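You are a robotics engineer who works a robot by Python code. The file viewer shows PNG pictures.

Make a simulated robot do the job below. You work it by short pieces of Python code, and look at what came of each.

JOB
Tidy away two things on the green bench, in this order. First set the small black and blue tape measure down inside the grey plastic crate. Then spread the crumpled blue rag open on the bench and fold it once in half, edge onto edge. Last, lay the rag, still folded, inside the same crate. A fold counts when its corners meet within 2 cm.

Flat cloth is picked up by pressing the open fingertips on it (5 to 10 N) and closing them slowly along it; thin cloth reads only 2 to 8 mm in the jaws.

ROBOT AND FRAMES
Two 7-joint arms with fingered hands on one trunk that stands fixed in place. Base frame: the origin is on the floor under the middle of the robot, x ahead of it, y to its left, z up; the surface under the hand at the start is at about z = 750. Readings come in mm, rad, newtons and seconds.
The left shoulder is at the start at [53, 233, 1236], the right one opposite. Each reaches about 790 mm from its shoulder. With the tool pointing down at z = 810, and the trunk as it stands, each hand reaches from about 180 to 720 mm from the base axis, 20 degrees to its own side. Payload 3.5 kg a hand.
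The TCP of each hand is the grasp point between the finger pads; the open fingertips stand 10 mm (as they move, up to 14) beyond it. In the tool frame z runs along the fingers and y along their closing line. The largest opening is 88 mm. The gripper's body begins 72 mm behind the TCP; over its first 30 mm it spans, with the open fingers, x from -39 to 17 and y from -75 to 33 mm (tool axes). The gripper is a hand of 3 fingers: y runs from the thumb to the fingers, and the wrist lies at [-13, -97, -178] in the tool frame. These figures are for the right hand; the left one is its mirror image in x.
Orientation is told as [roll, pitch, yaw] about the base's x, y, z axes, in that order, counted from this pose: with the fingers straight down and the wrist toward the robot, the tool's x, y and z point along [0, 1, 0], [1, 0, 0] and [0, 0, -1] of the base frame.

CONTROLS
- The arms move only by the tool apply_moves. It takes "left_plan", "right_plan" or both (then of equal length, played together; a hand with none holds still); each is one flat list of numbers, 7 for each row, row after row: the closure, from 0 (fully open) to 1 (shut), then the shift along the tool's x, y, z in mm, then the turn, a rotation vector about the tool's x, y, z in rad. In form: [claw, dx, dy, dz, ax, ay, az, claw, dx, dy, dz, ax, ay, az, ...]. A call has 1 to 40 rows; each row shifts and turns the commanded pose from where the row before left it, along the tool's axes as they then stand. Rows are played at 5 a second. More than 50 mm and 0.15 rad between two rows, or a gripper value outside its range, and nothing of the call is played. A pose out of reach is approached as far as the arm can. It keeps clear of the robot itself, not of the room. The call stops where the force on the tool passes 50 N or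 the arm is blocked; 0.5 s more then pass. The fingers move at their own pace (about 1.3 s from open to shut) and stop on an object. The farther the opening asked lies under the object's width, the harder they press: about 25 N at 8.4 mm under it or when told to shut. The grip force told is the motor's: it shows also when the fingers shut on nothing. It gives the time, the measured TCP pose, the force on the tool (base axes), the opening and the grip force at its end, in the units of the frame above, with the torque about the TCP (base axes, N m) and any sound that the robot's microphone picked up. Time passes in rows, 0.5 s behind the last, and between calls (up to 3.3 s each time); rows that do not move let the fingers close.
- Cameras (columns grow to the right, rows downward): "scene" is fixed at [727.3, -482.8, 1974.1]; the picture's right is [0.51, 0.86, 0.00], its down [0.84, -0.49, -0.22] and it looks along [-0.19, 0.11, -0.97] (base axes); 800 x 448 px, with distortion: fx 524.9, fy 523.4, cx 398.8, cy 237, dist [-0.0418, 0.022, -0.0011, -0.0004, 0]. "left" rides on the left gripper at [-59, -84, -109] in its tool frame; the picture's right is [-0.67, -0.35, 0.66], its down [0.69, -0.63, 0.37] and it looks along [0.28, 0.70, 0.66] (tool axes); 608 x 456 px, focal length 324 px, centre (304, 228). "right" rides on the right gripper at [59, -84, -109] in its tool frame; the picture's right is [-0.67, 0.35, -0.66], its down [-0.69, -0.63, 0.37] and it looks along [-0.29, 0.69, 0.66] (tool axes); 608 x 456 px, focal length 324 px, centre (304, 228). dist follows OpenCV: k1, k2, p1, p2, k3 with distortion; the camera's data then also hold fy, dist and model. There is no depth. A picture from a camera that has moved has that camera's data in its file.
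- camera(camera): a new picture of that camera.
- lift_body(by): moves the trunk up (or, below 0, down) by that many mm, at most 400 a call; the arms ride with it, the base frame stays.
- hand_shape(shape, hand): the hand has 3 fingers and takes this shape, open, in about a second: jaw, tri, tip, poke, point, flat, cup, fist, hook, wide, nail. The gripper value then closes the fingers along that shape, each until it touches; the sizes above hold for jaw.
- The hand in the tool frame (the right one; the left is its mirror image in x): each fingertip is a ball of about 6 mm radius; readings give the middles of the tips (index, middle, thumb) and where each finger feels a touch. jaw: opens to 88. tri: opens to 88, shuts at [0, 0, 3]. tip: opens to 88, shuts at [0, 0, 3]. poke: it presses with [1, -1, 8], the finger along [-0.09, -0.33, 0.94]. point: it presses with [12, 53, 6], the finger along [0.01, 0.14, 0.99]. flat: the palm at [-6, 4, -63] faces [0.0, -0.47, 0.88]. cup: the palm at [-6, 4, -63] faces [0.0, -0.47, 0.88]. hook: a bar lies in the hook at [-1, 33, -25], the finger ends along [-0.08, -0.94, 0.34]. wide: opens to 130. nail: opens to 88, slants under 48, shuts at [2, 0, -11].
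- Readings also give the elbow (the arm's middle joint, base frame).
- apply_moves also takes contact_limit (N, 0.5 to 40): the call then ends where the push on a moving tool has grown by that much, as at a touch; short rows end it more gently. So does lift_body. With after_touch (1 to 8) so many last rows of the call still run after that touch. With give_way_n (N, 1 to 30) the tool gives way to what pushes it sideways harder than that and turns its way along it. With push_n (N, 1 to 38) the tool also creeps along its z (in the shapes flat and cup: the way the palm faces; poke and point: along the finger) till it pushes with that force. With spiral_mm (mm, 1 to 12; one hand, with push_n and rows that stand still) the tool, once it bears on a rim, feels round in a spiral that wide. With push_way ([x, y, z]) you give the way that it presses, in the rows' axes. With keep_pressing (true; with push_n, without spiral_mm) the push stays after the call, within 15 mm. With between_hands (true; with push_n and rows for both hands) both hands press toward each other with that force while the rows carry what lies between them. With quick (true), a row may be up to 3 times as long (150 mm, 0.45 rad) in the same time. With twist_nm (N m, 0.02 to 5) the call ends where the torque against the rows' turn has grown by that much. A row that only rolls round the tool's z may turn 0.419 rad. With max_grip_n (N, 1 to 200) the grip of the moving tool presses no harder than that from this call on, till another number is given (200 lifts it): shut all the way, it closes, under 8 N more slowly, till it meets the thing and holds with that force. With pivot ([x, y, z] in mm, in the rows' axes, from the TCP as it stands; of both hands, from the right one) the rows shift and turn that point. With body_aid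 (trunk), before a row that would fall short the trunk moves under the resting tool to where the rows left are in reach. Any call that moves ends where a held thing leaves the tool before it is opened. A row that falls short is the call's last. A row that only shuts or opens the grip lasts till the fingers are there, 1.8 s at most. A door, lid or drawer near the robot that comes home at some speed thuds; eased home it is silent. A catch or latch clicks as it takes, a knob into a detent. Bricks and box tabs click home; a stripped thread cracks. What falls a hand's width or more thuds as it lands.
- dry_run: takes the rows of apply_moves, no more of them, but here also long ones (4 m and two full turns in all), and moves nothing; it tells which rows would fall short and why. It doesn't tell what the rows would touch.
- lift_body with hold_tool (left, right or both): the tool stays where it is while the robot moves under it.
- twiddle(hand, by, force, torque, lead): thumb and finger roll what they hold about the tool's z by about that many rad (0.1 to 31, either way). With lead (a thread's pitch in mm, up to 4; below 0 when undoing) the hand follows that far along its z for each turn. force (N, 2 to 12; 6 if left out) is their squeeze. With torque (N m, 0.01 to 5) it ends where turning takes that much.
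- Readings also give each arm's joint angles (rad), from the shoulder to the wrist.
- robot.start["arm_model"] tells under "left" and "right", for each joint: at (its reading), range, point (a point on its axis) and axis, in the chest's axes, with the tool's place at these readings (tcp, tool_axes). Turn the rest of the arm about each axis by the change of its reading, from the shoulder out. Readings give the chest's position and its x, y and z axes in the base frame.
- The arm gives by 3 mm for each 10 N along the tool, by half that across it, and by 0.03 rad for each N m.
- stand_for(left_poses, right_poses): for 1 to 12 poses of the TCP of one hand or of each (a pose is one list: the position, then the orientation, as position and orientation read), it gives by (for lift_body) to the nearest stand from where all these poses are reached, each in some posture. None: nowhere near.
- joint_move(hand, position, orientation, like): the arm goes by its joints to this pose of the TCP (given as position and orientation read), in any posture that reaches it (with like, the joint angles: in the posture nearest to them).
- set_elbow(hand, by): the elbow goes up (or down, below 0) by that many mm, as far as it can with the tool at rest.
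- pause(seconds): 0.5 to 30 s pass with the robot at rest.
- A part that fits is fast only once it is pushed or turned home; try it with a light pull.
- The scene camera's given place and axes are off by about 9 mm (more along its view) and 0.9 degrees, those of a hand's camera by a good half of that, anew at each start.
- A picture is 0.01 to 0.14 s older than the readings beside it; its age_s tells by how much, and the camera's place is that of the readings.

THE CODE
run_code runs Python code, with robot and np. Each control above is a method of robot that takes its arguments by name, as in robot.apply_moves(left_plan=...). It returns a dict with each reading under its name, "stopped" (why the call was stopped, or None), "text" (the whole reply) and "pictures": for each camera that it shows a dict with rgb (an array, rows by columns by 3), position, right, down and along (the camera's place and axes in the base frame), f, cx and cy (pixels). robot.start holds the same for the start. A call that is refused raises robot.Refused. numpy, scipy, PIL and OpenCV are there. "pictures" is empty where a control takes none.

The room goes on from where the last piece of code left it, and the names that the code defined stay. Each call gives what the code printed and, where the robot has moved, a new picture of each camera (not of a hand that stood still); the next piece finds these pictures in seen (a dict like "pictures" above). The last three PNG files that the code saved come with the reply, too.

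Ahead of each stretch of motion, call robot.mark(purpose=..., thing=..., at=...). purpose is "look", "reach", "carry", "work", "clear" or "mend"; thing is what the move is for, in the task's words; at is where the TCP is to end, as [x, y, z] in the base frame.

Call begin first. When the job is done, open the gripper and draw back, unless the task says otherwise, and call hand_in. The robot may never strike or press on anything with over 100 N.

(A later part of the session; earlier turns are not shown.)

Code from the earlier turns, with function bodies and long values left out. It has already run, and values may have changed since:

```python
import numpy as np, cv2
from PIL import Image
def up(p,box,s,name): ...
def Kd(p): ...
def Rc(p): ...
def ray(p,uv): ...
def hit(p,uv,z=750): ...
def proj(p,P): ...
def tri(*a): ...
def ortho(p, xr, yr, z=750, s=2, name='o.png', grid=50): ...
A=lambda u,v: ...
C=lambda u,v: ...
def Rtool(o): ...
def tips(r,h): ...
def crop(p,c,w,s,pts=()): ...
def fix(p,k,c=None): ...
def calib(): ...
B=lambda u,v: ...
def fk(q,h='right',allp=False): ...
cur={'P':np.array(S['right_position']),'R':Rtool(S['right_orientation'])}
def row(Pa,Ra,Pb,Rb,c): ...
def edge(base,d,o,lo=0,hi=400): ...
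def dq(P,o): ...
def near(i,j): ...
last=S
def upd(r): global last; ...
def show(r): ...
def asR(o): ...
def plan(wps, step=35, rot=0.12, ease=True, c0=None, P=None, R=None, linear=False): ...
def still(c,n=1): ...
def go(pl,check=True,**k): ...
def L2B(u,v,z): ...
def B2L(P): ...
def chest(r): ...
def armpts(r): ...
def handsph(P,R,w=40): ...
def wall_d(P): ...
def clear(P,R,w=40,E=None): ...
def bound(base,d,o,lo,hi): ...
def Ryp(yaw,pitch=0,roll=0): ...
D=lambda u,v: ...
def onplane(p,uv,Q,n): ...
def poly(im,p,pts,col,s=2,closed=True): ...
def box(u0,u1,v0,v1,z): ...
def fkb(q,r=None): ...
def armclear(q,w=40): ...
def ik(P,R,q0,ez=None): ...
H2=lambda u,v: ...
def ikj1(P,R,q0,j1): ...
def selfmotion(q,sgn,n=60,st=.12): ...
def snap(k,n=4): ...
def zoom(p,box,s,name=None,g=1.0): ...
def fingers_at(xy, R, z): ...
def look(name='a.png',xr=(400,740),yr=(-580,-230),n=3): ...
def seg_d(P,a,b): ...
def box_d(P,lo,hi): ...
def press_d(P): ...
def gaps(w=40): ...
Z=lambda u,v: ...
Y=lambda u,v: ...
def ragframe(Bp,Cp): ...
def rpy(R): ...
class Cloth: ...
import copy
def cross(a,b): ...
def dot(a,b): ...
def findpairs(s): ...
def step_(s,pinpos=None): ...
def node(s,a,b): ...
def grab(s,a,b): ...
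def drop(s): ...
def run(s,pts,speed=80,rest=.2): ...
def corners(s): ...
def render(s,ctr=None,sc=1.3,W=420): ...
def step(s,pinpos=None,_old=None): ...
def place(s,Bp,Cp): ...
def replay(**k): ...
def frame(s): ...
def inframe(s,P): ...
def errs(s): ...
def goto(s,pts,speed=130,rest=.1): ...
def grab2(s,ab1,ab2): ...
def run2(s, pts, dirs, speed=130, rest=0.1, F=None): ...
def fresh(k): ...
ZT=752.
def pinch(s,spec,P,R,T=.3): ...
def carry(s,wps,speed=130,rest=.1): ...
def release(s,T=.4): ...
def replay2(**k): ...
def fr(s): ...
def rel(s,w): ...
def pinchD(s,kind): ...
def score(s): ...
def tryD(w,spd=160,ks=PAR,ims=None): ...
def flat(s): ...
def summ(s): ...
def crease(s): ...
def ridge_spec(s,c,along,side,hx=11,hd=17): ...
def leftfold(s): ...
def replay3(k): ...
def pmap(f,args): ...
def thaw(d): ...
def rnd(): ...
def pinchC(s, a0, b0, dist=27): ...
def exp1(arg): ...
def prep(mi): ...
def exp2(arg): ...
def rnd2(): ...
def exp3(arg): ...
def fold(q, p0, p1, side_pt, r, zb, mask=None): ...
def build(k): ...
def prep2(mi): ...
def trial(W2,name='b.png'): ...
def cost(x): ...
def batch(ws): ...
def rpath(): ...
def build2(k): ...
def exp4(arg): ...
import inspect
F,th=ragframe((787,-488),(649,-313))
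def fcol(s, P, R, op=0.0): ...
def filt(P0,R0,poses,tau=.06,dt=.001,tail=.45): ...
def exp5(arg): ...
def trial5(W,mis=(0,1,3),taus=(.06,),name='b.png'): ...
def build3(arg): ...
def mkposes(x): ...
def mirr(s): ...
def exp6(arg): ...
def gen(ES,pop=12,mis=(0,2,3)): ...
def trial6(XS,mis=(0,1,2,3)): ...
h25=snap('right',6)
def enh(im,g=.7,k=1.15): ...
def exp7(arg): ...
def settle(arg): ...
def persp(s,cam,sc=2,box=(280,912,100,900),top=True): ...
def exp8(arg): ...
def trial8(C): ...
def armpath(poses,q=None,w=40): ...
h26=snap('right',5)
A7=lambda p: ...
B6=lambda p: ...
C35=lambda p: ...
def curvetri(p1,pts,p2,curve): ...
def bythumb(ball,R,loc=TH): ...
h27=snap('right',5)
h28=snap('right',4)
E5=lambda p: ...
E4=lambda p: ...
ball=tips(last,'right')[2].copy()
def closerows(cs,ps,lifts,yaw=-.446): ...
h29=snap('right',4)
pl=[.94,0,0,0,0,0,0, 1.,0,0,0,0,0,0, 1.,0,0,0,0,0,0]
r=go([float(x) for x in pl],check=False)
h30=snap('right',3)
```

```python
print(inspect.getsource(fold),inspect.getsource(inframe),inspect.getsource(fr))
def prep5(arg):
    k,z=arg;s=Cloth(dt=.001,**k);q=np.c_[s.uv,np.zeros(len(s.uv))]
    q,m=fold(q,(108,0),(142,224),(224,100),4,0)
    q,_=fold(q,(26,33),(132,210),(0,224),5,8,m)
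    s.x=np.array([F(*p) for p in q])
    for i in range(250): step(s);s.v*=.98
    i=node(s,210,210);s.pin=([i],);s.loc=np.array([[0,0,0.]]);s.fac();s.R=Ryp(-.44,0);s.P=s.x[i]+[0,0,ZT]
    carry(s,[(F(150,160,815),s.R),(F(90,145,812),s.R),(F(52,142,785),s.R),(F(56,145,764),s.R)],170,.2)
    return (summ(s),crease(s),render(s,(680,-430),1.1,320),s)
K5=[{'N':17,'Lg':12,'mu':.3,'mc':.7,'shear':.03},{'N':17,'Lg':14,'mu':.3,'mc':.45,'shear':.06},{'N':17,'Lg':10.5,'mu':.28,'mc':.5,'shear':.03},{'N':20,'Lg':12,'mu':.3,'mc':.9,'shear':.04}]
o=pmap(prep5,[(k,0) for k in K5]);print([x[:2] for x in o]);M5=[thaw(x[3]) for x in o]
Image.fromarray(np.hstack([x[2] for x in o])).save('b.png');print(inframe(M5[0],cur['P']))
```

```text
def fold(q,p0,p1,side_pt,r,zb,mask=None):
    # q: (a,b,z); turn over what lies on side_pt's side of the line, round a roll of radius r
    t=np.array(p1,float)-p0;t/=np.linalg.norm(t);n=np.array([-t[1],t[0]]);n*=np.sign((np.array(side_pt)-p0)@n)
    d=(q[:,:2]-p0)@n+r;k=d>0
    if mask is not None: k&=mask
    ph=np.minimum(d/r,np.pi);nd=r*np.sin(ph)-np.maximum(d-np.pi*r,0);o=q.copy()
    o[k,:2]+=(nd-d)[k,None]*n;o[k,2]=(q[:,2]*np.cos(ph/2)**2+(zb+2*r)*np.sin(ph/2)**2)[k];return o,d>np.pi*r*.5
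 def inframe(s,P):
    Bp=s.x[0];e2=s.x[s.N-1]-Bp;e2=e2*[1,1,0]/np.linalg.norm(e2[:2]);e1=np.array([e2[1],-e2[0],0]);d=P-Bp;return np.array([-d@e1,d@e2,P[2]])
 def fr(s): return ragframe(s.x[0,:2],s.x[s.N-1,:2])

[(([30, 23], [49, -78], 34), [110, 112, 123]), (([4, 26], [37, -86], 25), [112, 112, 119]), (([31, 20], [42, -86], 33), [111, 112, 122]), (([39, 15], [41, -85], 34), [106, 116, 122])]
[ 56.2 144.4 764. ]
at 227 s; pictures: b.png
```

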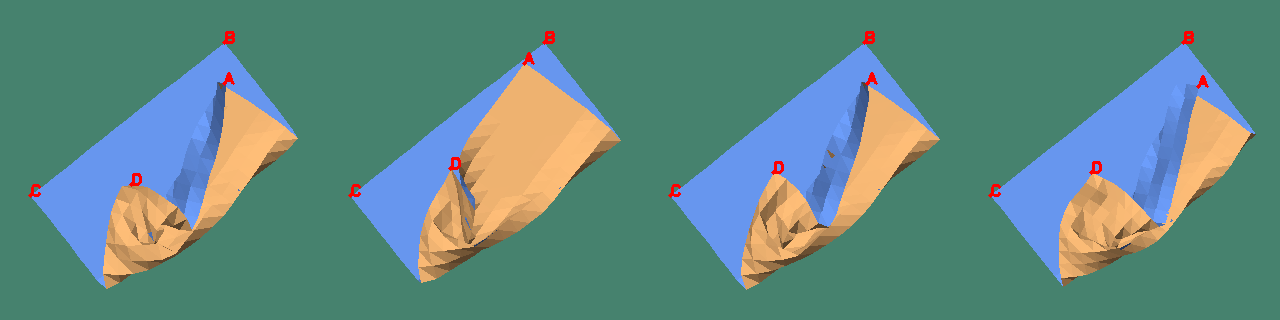

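```python
def exp9(arg):
    mi,w,spd=arg;s=copy.deepcopy(M5[mi]);B0=s.x[0].copy();carry(s,[(F(*p),s.R) for p in w],spd,.08);sl=round(float(np.linalg.norm(s.x[0]-B0)));release(s,.35)
    return (summ(s),round(mirr(s)),sl,render(s,(690,-430),.85,260))
def trial9(W,mis=(0,2,3)):
    o=pmap(exp9,[(mi,w,spd) for w,spd in W for mi in mis]);n=len(mis)
    for i in range(len(W)): print(i,[x[:3] for x in o[n*i:n*i+n]])
    r_=[np.hstack([x[3] for x in o[n*i:n*i+n]]) for i in range(len(W))]
    if len(r_)%2: r_.append(r_[0]*0)
    h=len(r_)//2;Image.fromarray(np.hstack([np.vstack(r_[:h]),np.vstack(r_[h:])])).save('b.png')
trial9([([(40,160,778),(20,190,778),(12,212,764)],120),
        ([(45,160,795),(28,190,795),(12,212,764)],120),
        ([(50,165,812),(35,195,808),(12,212,764)],120),
        ([(30,150,790),(12,180,790),(12,212,764)],120),
        ([(15,150,785),(0,180,782),(12,212,764)],120),
        ([(55,175,790),(40,205,790),(12,212,764)],120),
        ([(45,160,795),(28,190,795),(12,212,764)],230),
        ([(30,150,790),(12,180,790),(12,212,764)],230)])
```

```text
0 [(([33, 8], [0, 1], 5), 6, 2), (([28, 6], [0, 1], 4), 4, 1), (([60, 16], [6, -4], 16), 24, 1)]
1 [(([54, 15], [0, 0], 10), 13, 1), (([28, 5], [0, 1], 5), 5, 0), (([3, 30], [7, -7], 14), 23, 0)]
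2 [(([2, 21], [2, -9], 10), 17, 1), (([0, 4], [1, 4], 2), 4, 0), (([4, 30], [11, -5], 15), 24, 0)]
3 [(([57, 13], [-12, -19], 18), 24, 1), (([28, 5], [0, 1], 4), 4, 1), (([2, 29], [6, -1], 14), 21, 1)]
4 [(([57, 14], [-1, -4], 19), 23, 1), (([0, 2], [0, 2], 1), 1, 1), (([47, 19], [32, 1], 21), 30, 1)]
5 [(([0, 9], [0, 1], 3), 4, 1), (([11, 7], [0, 2], 3), 4, 0), (([3, 31], [13, -7], 16), 25, 4)]
6 [(([57, 12], [0, -1], 12), 16, 1), (([12, 6], [0, 1], 3), 4, 1), (([5, 21], [11, -1], 12), 19, 2)]
7 [(([54, 15], [0, 0], 10), 13, 0), (([12, 6], [0, 2], 3), 4, 0), (([71, 15], [-1, -4], 17), 25, 2)]
at 227 s; pictures: b.png
```

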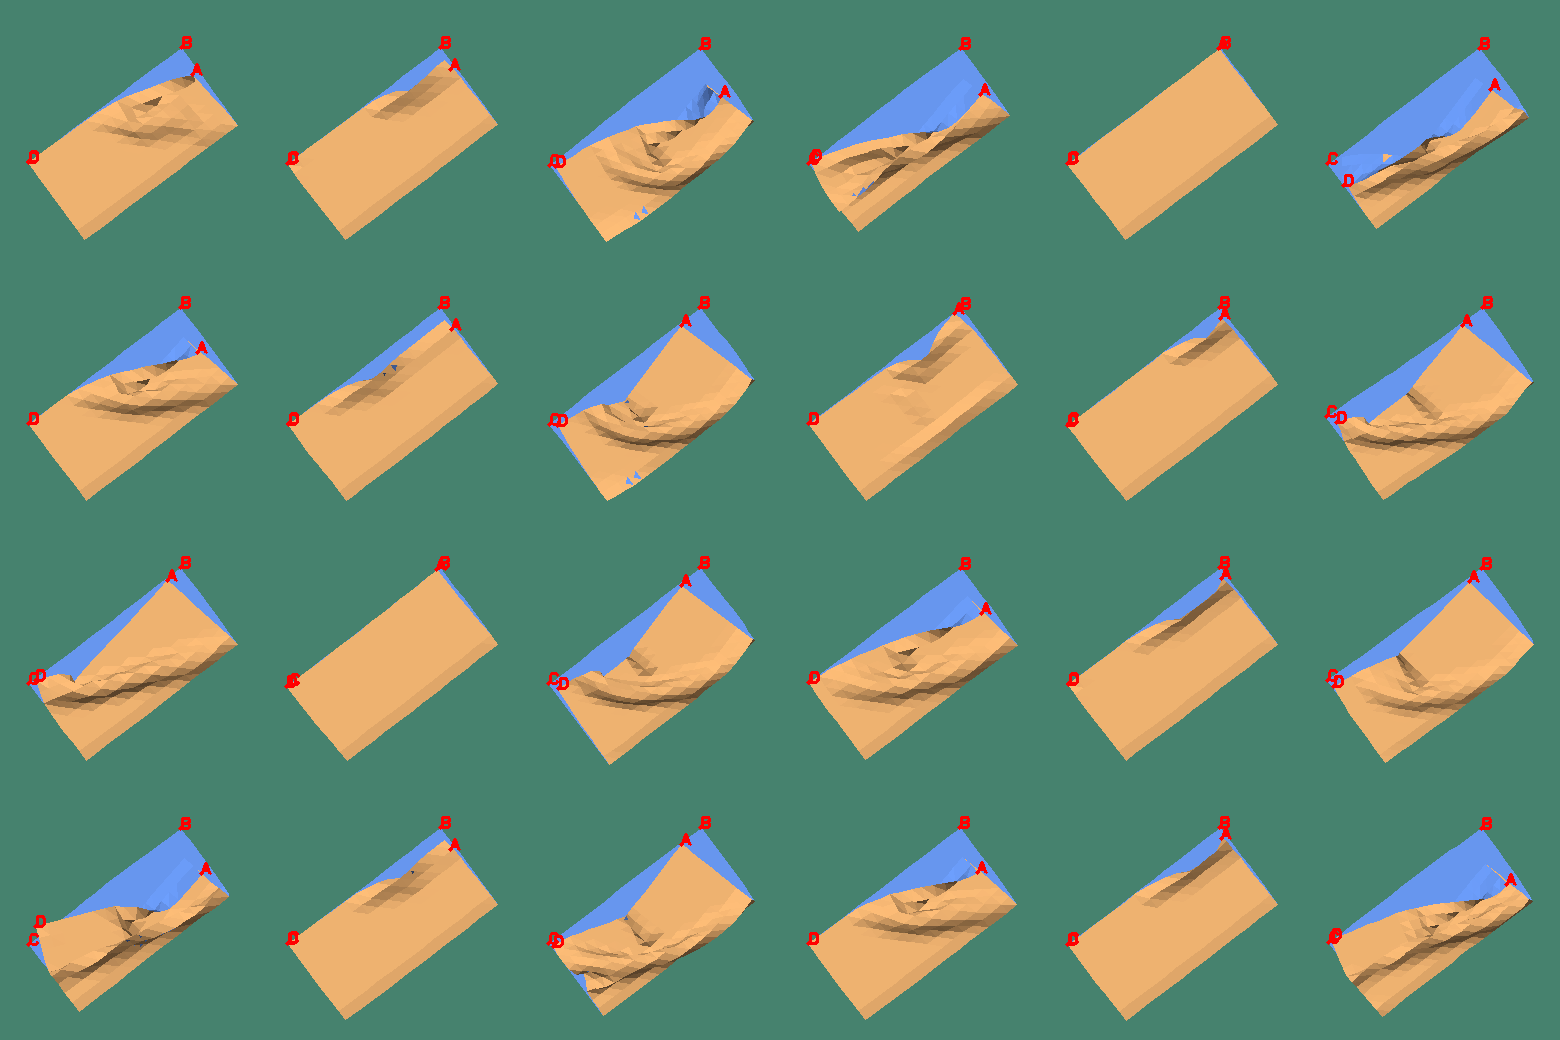

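```python
trial9([([(62,180,790),(50,212,790),(25,215,785),(12,212,764)],120),
        ([(62,175,810),(55,200,815),(28,210,800),(12,212,764)],120),
        ([(65,165,830),(55,185,835),(28,205,810),(12,212,764)],120),
        ([(55,175,790),(40,210,795),(15,220,785),(12,212,764)],120),
        ([(60,175,800),(45,205,810),(15,210,805),(12,212,764)],120),
        ([(60,160,840),(40,165,845),(20,195,812),(12,212,764)],120)])
```

```text
0 [(([4, 25], [30, 10], 16), 24, 5), (([28, 9], [7, 5], 7), 10, 4), (([3, 28], [12, -4], 15), 23, 3)]
1 [(([1, 21], [2, -9], 10), 16, 1), (([0, 5], [1, 5], 3), 4, 0), (([5, 27], [10, -7], 15), 23, 1)]
2 [(([2, 23], [2, -9], 11), 18, 1), (([28, 10], [1, 4], 4), 6, 0), (([3, 29], [-5, -28], 15), 24, 0)]
3 [(([-1, 6], [1, 6], 4), 5, 3), (([0, 4], [0, 4], 3), 4, 2), (([4, 24], [24, 2], 14), 22, 7)]
4 [(([0, 21], [1, -10], 10), 15, 4), (([0, 4], [1, 4], 2), 3, 3), (([3, 28], [-10, -20], 13), 20, 2)]
5 [(([2, 21], [1, -6], 10), 15, 0), (([28, 7], [0, 3], 4), 5, 0), (([3, 29], [-8, -26], 14), 22, 0)]
at 227 s; pictures: b.png
```

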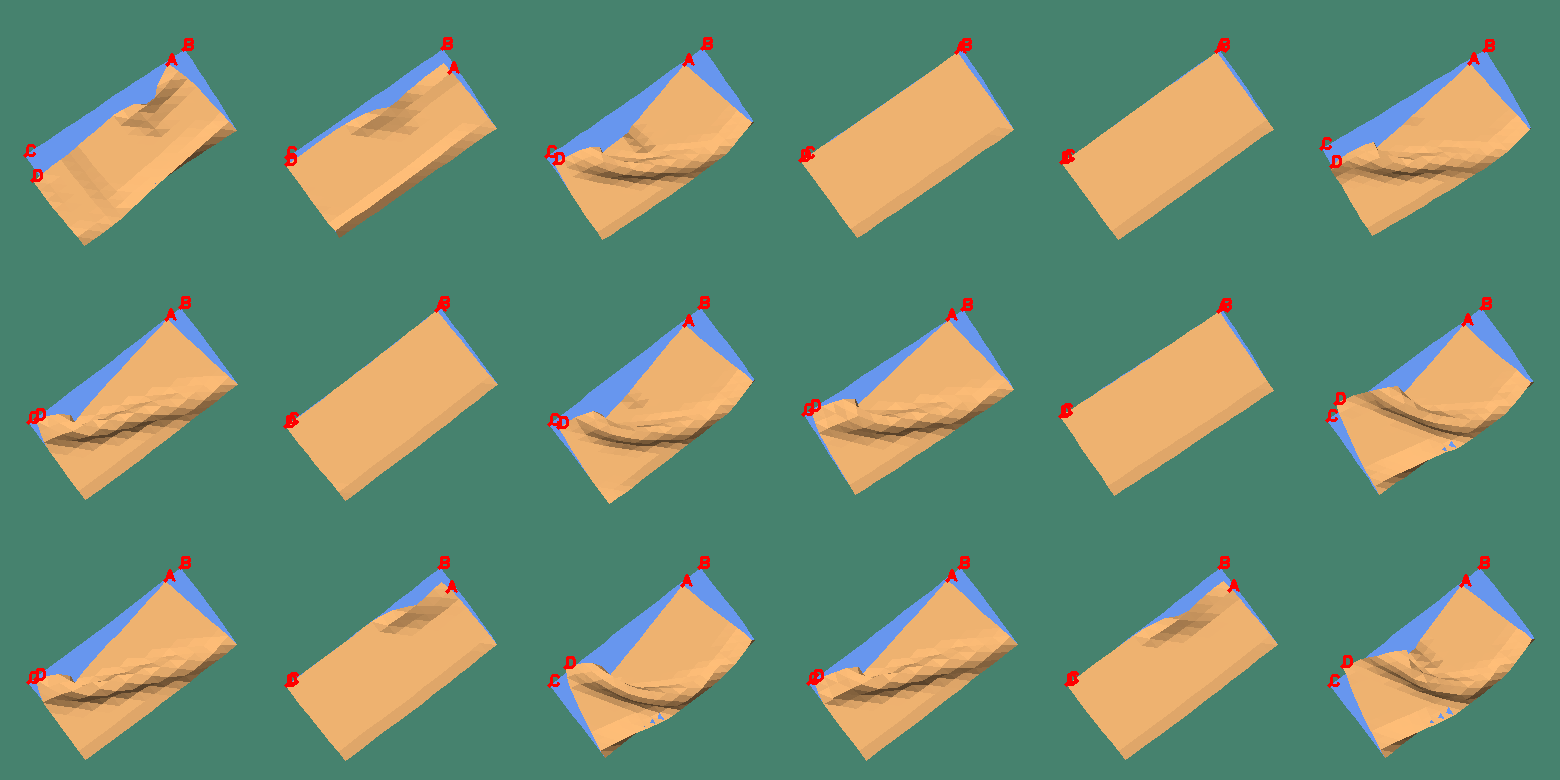

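```python
robot.mark(purpose='work',thing='blue rag',at=[float(x) for x in F(38,206,795)])
pl=plan([(F(57,152,778),Ryp(-.33,-.1),1),(F(54,176,791),Ryp(0,-.1),1),(F(38,206,795),Ryp(.35,-.1),1)],step=16,rot=.12);print(len(pl)//7,gaps(10))
r=go(pl);print(r['right_fingertips'])
s31=look('a.png',(500,840),(-600,-260),4);h31=snap('right',3);Image.fromarray(enh(h31['rgb'])).resize((1216,912),Image.BICUBIC).save('b.png')
```

```text
8 [74, 66, 63, 63, 65, 67, 69, 69]
t 228.8 stopped None P [628.3, -350.9, 794.9] o [0.002, -0.107, 0.351] F [-0.8, 0.0, 0.1] w 3.1 g 14.6 elbow [254.2, -517.5, 963.8]
   right joints allow a turn about the tool's z of: [1.571, -1.396]
[[5.2, 5.4, 3.2], [-9.0, 6.6, 1.8], [-1.6, -3.5, -0.1]]
at 230 s; pictures: scene, right, a.png, b.png
```

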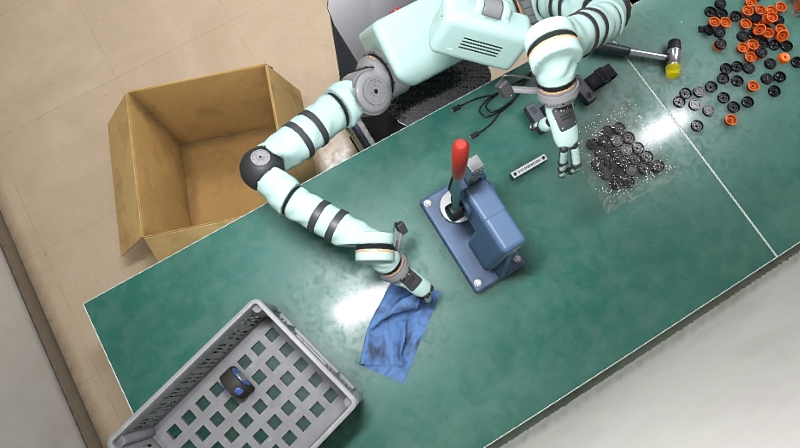

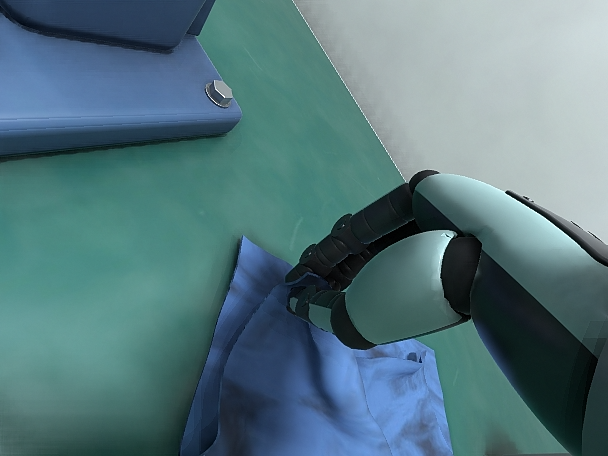

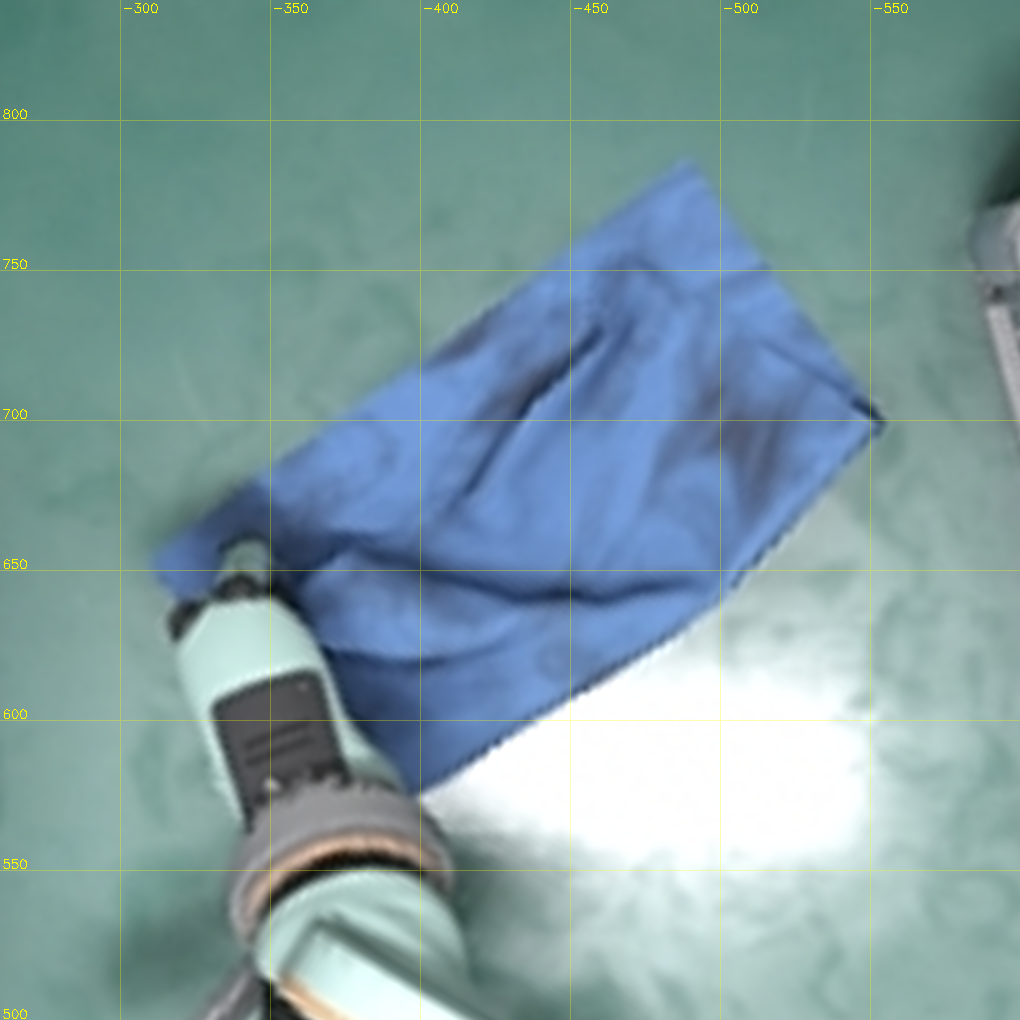

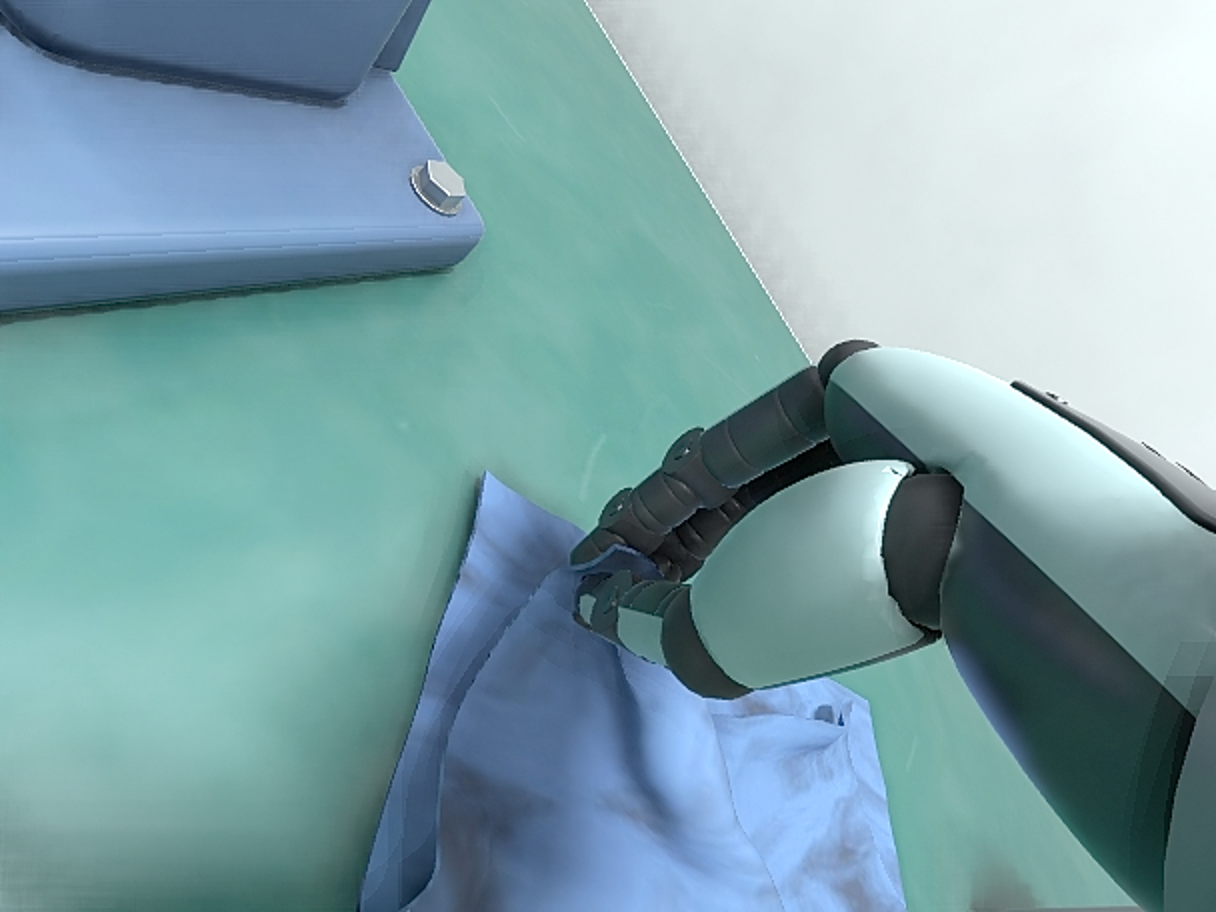

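```python
s31=snap('scene',12)
ortho(s31,(560,800),(-570,-290),z=755,s=4.5,name='a.png',grid=50)
im=np.array(Image.open('a.png')).astype(float);im=np.clip((im-[60,85,120])*2.0,0,255).astype('uint8');Image.fromarray(im).save('a.png')
h31=snap('right',6);Image.fromarray(enh(h31['rgb'][316:456,320:480],.8,1.2)).resize((1280,1120),Image.BICUBIC).save('b.png')
```

```text
at 230 s; pictures: a.png, b.png
```

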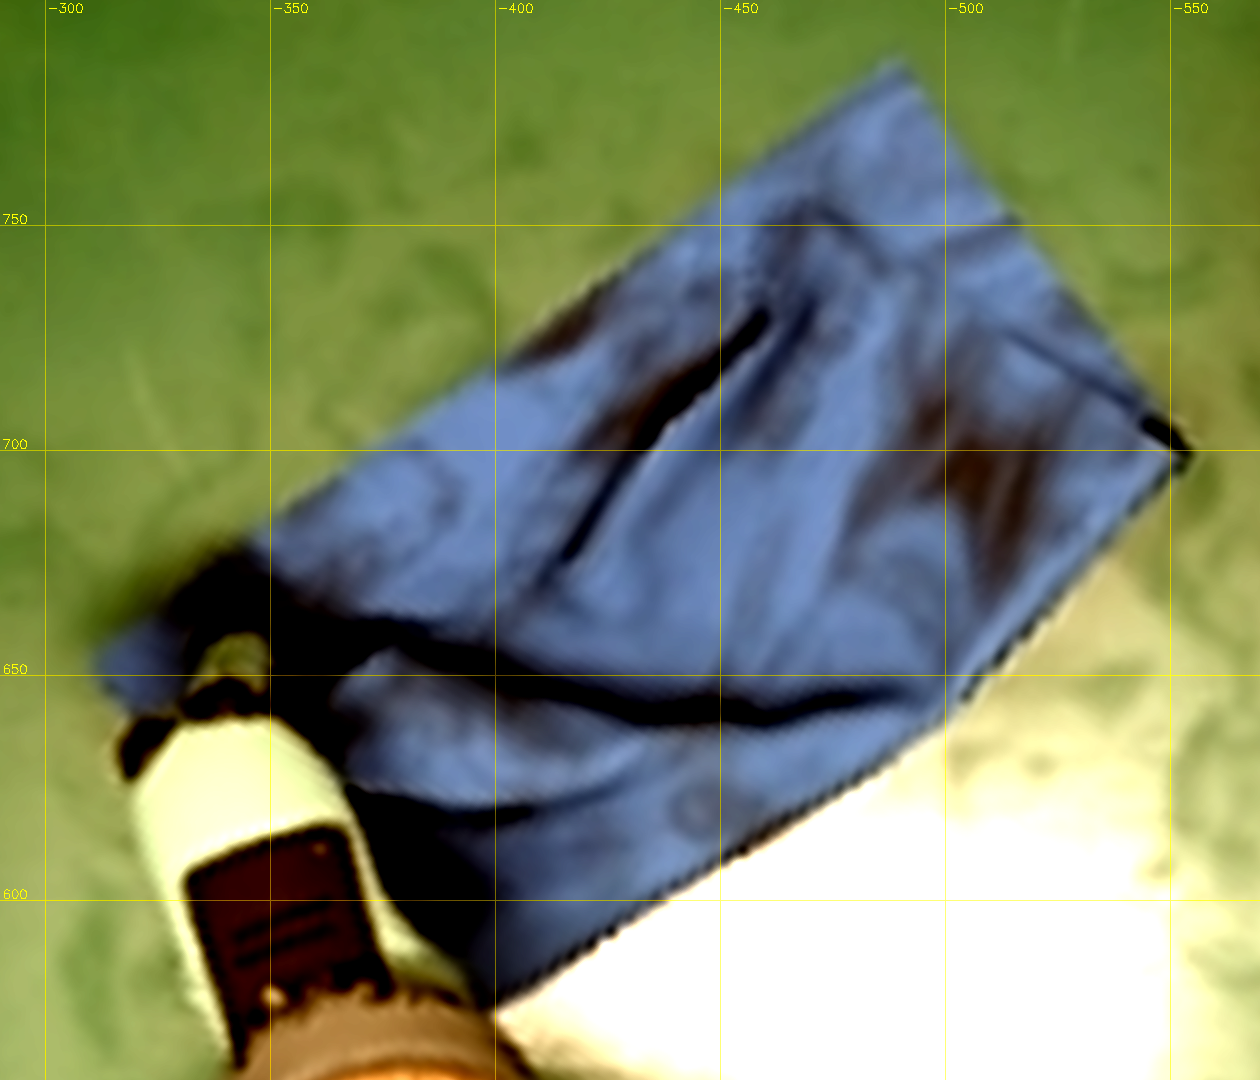

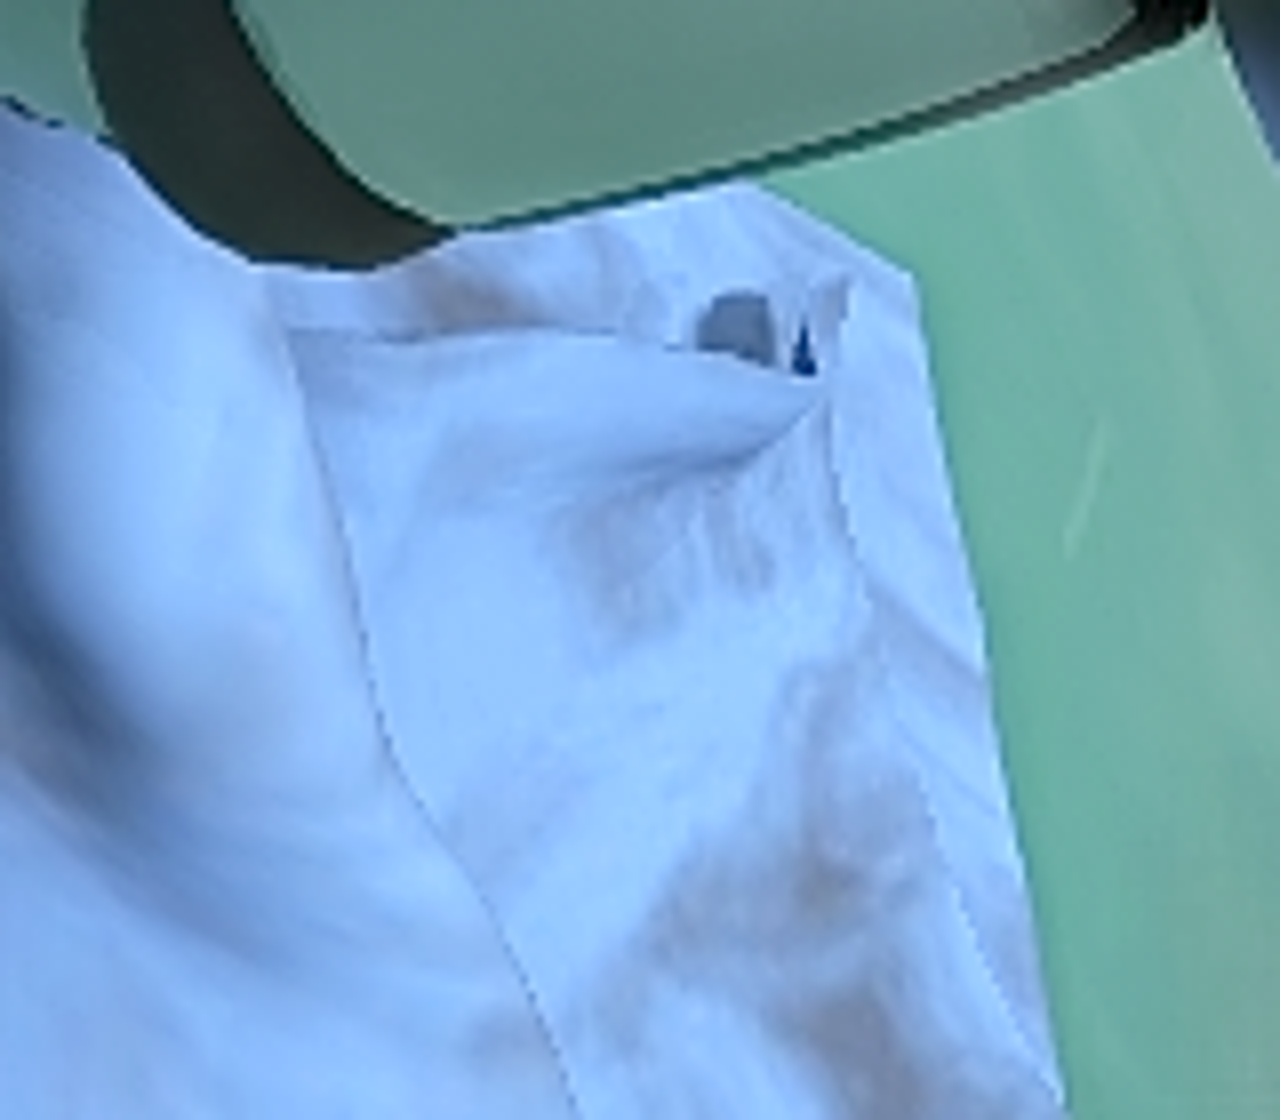

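```python
Image.fromarray(enh(h31['rgb'][226:456,160:390],.65,1.15)).resize((1150,1150),Image.BICUBIC).save('b.png')
o_,v_=ray(h31,(308.5,272));ot=cur['R'].T@(o_-cur['P']);vt=cur['R'].T@v_
for y in (0,4,8): print('tip in tool',(ot+vt*(y-ot[1])/vt[1]).round(1))
def inF(P,F=None):
    F=F or globals()['F'];B=F(0,0,0);e1=B-F(1,0,0);e2=F(0,1,0)-B;d=np.array(P)-B;return np.round([-d@e1,d@e2,d[2]],1)
for z in (753,757,761): print(z,'C',hit(h31,(243,235.5),z).round(1),inF(hit(h31,(243,235.5),z)),'B',hit(h31,(433.5,350),z).round(1),'edge',inF(hit(h31,(180,454),z)),inF(hit(h31,(217,436),z)))
print([hit(h31,(425.7,350),z).round().tolist() for z in (757,762,767,772)])
```

```text
tip in tool [ 10.6   0.  -15.6]
tip in tool [  8.1   4.  -11.1]
tip in tool [ 5.6  8.  -6.6]
753 C [ 659.2 -309.1  753. ] [-10.4 219.6 753. ] B [ 788.8 -486.3  753. ] edge [100.1 225.3 753. ] [ 92.4 210.9 753. ]
757 C [ 655.2 -309.5  757. ] [ -7.  221.7 757. ] B [ 781.2 -481.8  757. ] edge [100.3 227.3 757. ] [ 92.9 213.2 757. ]
761 C [ 651.3 -310.   761. ] [ -3.7 223.8 761. ] B [ 773.6 -477.3  761. ] edge [100.6 229.2 761. ] [ 93.4 215.5 761. ]
[[769.0, -473.0, 757.0], [760.0, -467.0, 762.0], [751.0, -462.0, 767.0], [742.0, -457.0, 772.0]]
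at 230 s; pictures: b.png
```

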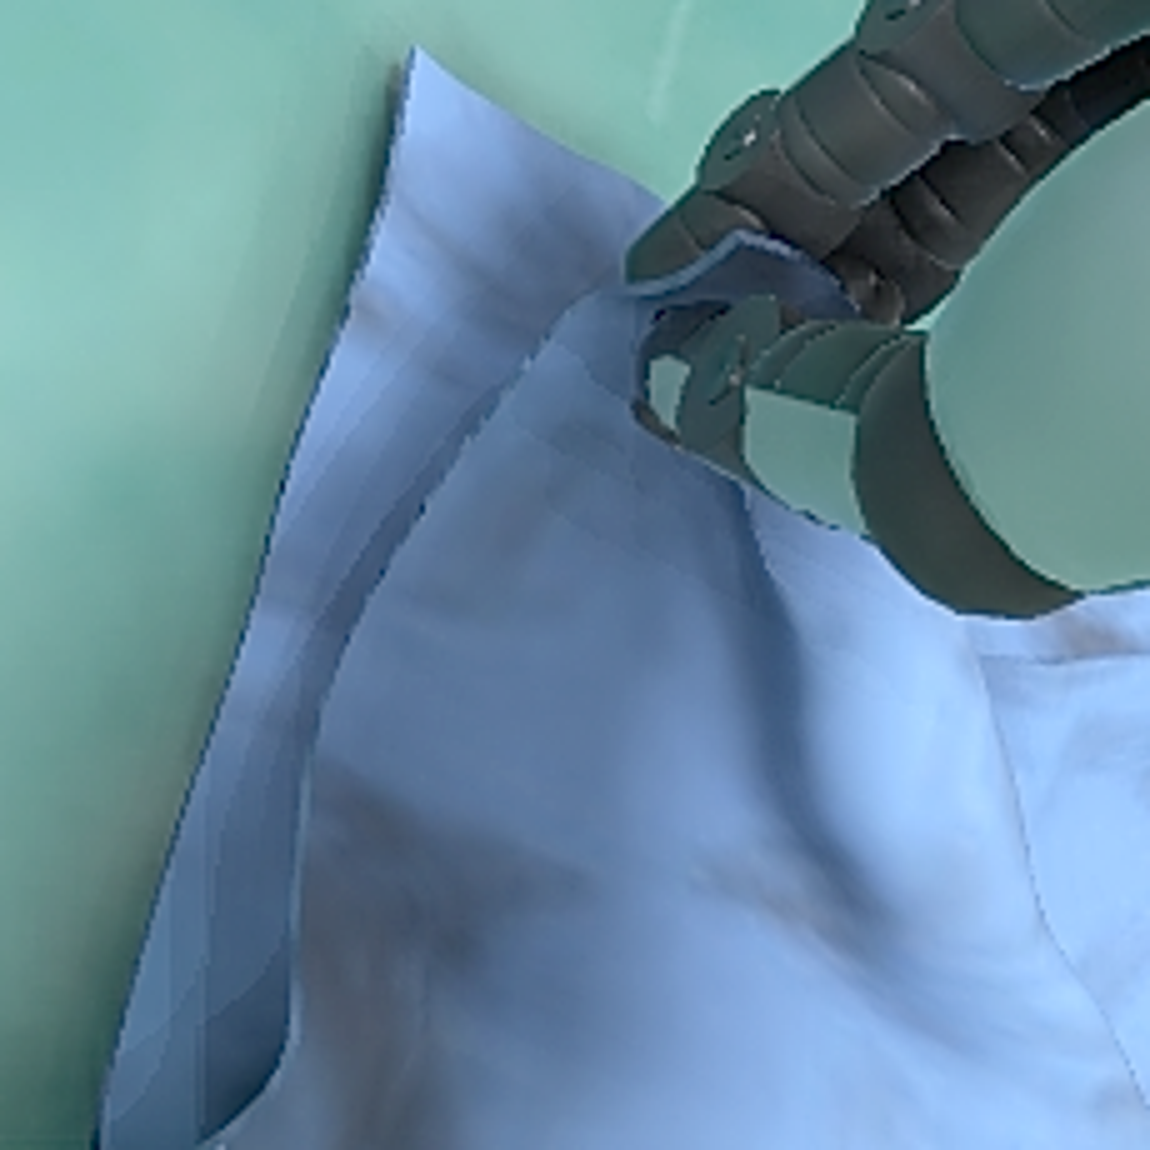

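```python
robot.mark(purpose='work',thing='blue rag',at=[float(x) for x in F(9,214,767)])
pl=plan([(F(17,215,788),Ryp(.5,-.08),1),(F(9,214,767),Ryp(.6,-.05),1)],step=13,rot=.12);print(len(pl)//7,gaps(10))
r=go(pl);print(r['right_fingertips'])
s32=look('a.png',(500,840),(-600,-260),5);h32=snap('right',3);Image.fromarray(enh(h32['rgb'])).resize((1216,912),Image.BICUBIC).save('b.png')
```

```text
5 [68, 65, 68, 62, 60]
t 231.2 stopped None P [647.7, -325.8, 765.2] o [-0.001, -0.047, 0.599] F [0.4, -0.3, 1.0] w 2.7 g 14.2 elbow [298.4, -509.6, 931.2]
   right joints allow a turn about the tool's z of: [1.92, -1.222]
[[5.2, 5.4, 3.2], [-9.0, 6.6, 1.8], [-1.6, -3.5, -0.1]]
at 231 s; pictures: scene, right, a.png, b.png
```

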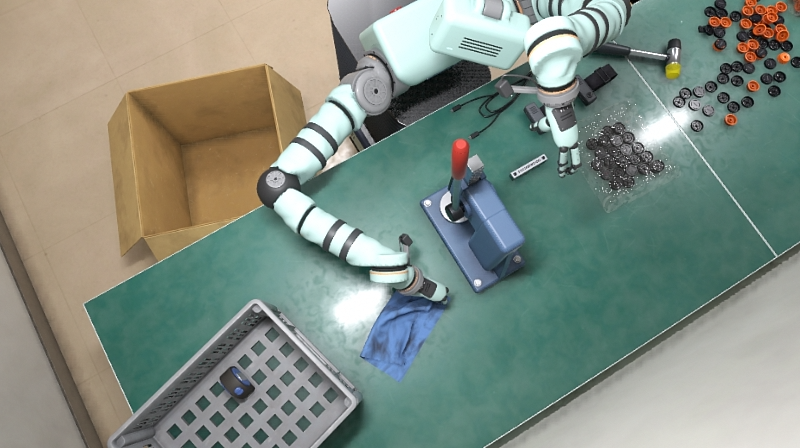

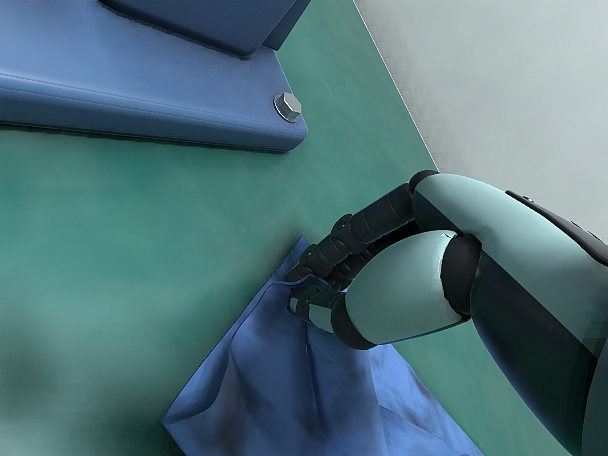

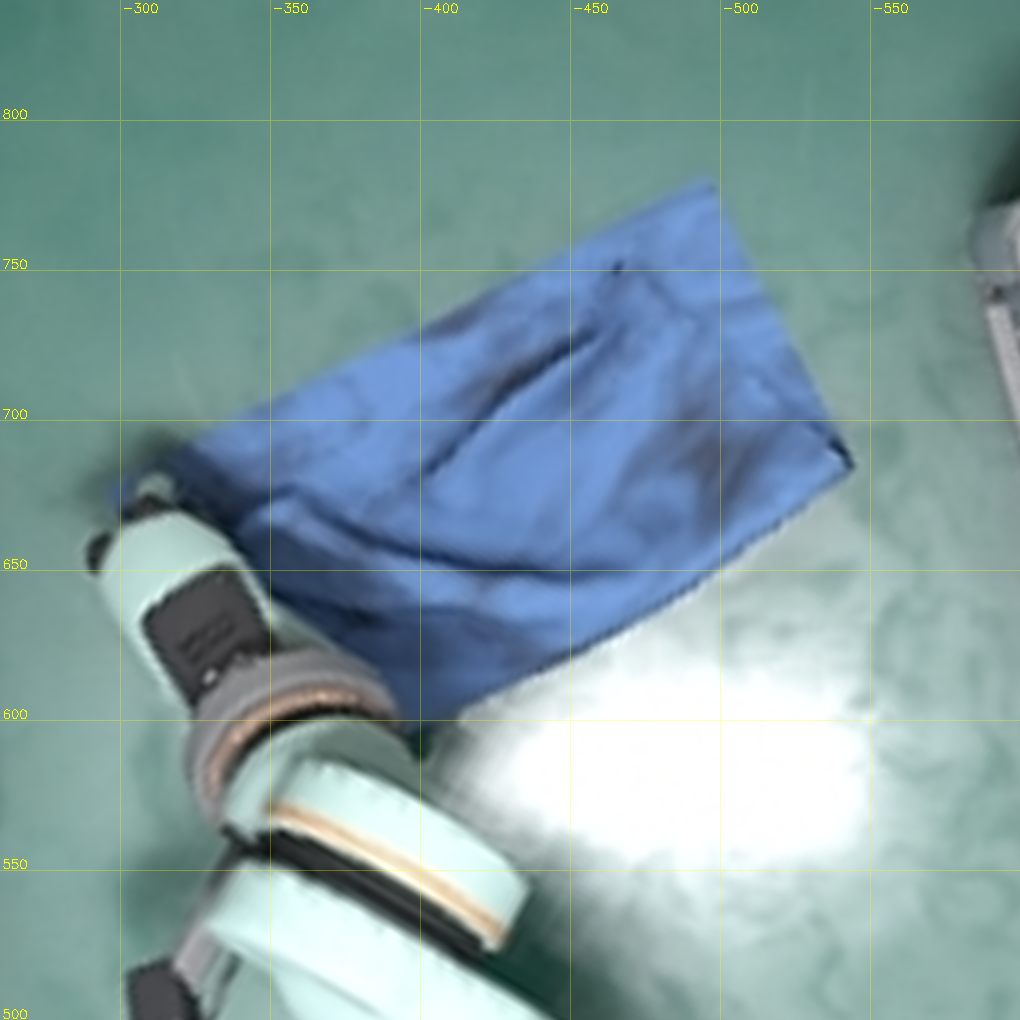

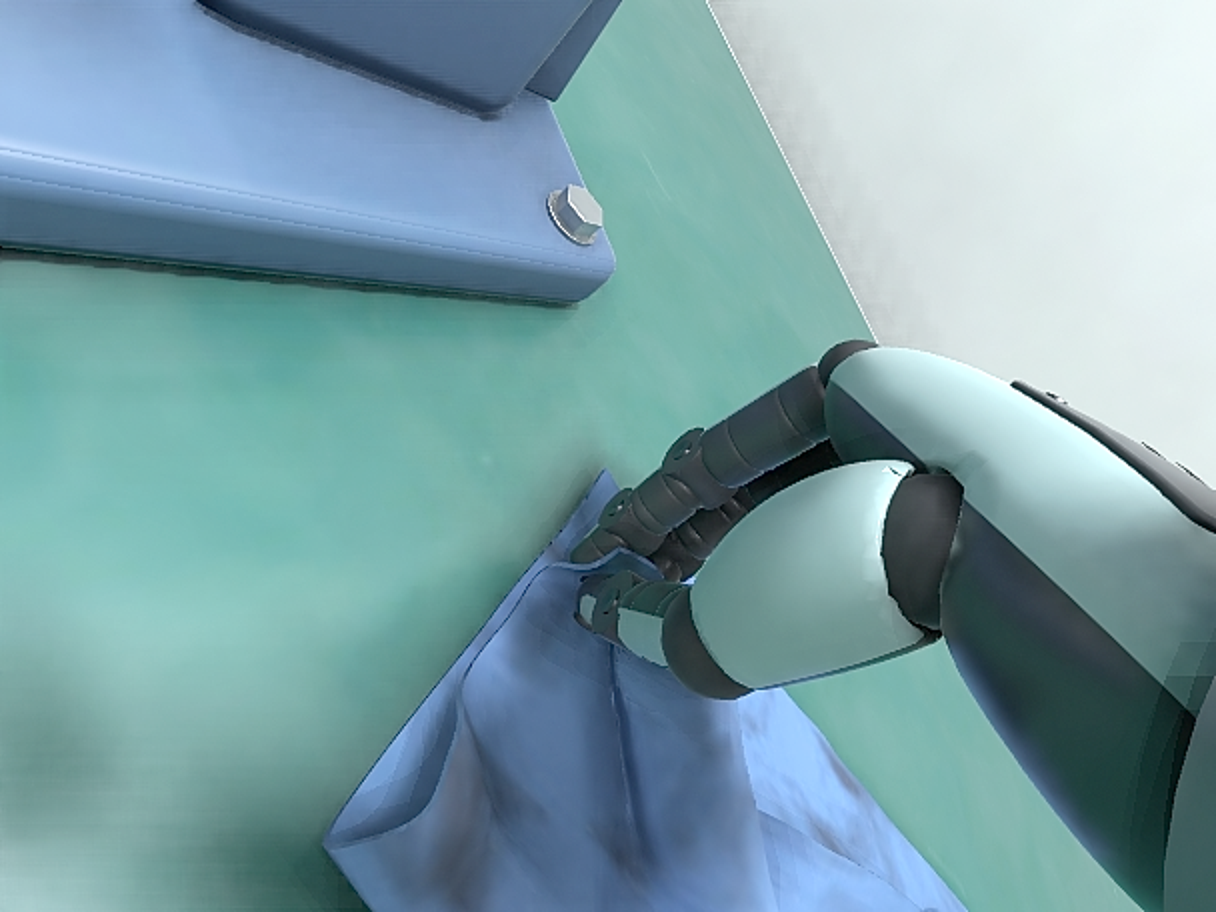

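```python
print('C',[hit(h32,(302.5,234),z).round(1).tolist() for z in (753,757,761)],'left crease',[hit(h32,(162.5,423),z).round(1).tolist() for z in (755,760)])
Fn,thn=ragframe((779,-497),(674,-297));print(thn,inF(cur['P'],Fn),inF(hit(h32,(162.5,423),758),Fn))
for p in [(685,-544),(650,-497),(630,-465),(603,-412),(752,-467),(705,-420),(680,-398),(676,-357)]: print(p,inF(list(p)+[0],Fn))
ACT=[F(57,152,778),F(54,176,791),F(38,206,795),F(17,215,788),cur['P']-[0,0,2]]
def prep6(arg):
    k,h0=arg;s=Cloth(dt=.001,**k);q=np.c_[s.uv,np.zeros(len(s.uv))]
    q,m=fold(q,(108,0),(142,224),(224,100),4,0)
    q,_=fold(q,(h0,33),(132,210),(0,224),5,8,m)
    s.x=np.array([F(*p) for p in q])
    for i in range(250): step(s);s.v*=.98
    i=node(s,210,210);s.pin=([i],);s.loc=np.array([[0,0,0.]]);s.fac();s.R=Ryp(-.44,0);s.P=s.x[i]+[0,0,ZT]
    carry(s,[(F(150,160,815),s.R),(F(90,145,812),s.R),(F(52,142,785),s.R),(F(56,145,764),s.R)],190,.1)
    carry(s,[(p,s.R) for p in ACT[:3]],110,.1);carry(s,[(p,s.R) for p in ACT[3:]],90,.1)
    X=s.x.reshape(s.N,s.N,3)
    return (s.x[0,:2].round().tolist(),s.x[s.N-1,:2].round().tolist(),summ(s),crease(s),render(s,(690,-420),1.1,320),s)
K6=[({'N':N,'Lg':Lg,'mu':mu,'mc':mc,'shear':sh},h0) for N,Lg,mu,mc,sh,h0 in [(17,12,.25,.9,.04,24),(17,10,.25,.9,.04,24),(17,11,.22,.8,.08,22),(17,12,.25,1.1,.08,24),(17,9,.27,1.,.04,22),(17,13,.22,1.,.03,26),(17,11,.3,1.2,.1,22),(17,10,.2,.7,.05,22)]]
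o=pmap(prep6,K6)
for x in o: print(x[:4])
M6=[thaw(x[5]) for x in o]
Image.fromarray(np.vstack([np.hstack([x[4] for x in o[:4]]),np.hstack([x[4] for x in o[4:]])])).save('b.png')
```

```text
C [[681.4, -294.2, 753.0], [676.6, -295.2, 757.0], [671.9, -296.2, 761.0]] left crease [[581.9, -345.7, 755.0], [580.1, -344.8, 760.0]]
0.483447001567199 [ 36.7 212.6 765.2] [104.9 226.6 758. ]
(685, -544) [105.1   2.1   0. ]
(650, -497) [114.2  60.    0. ]
(630, -465) [117.   97.6   0. ]
(603, -412) [116.3 157.1   0. ]
(752, -467) [10.  39.1  0. ]
(705, -420) [ 29.7 102.6   0. ]
(680, -398) [ 41.6 133.7   0. ]
(676, -357) [ 26.1 171.8   0. ]
([785.0, -491.0], [657.0, -307.0], ([3, 24], [5, 0], 11), [112, 112, 112])
([785.0, -492.0], [659.0, -307.0], ([3, 27], [5, 0], 12), [111, 112, 112])
([782.0, -503.0], [688.0, -300.0], ([58, 17], [36, 6], 23), [111, 112, 119])
([782.0, -503.0], [687.0, -300.0], ([13, 25], [36, 4], 20), [111, 112, 120])
([785.0, -494.0], [662.0, -306.0], ([3, 27], [10, 2], 13), [111, 111, 111])
([781.0, -501.0], [684.0, -298.0], ([2, 28], [29, 0], 19), [111, 111, 120])
([781.0, -504.0], [689.0, -300.0], ([3, 30], [38, 5], 21), [110, 112, 119])
([781.0, -504.0], [689.0, -300.0], ([4, 25], [53, 2], 20), [112, 111, 119])
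at 231 s; pictures: b.png
```

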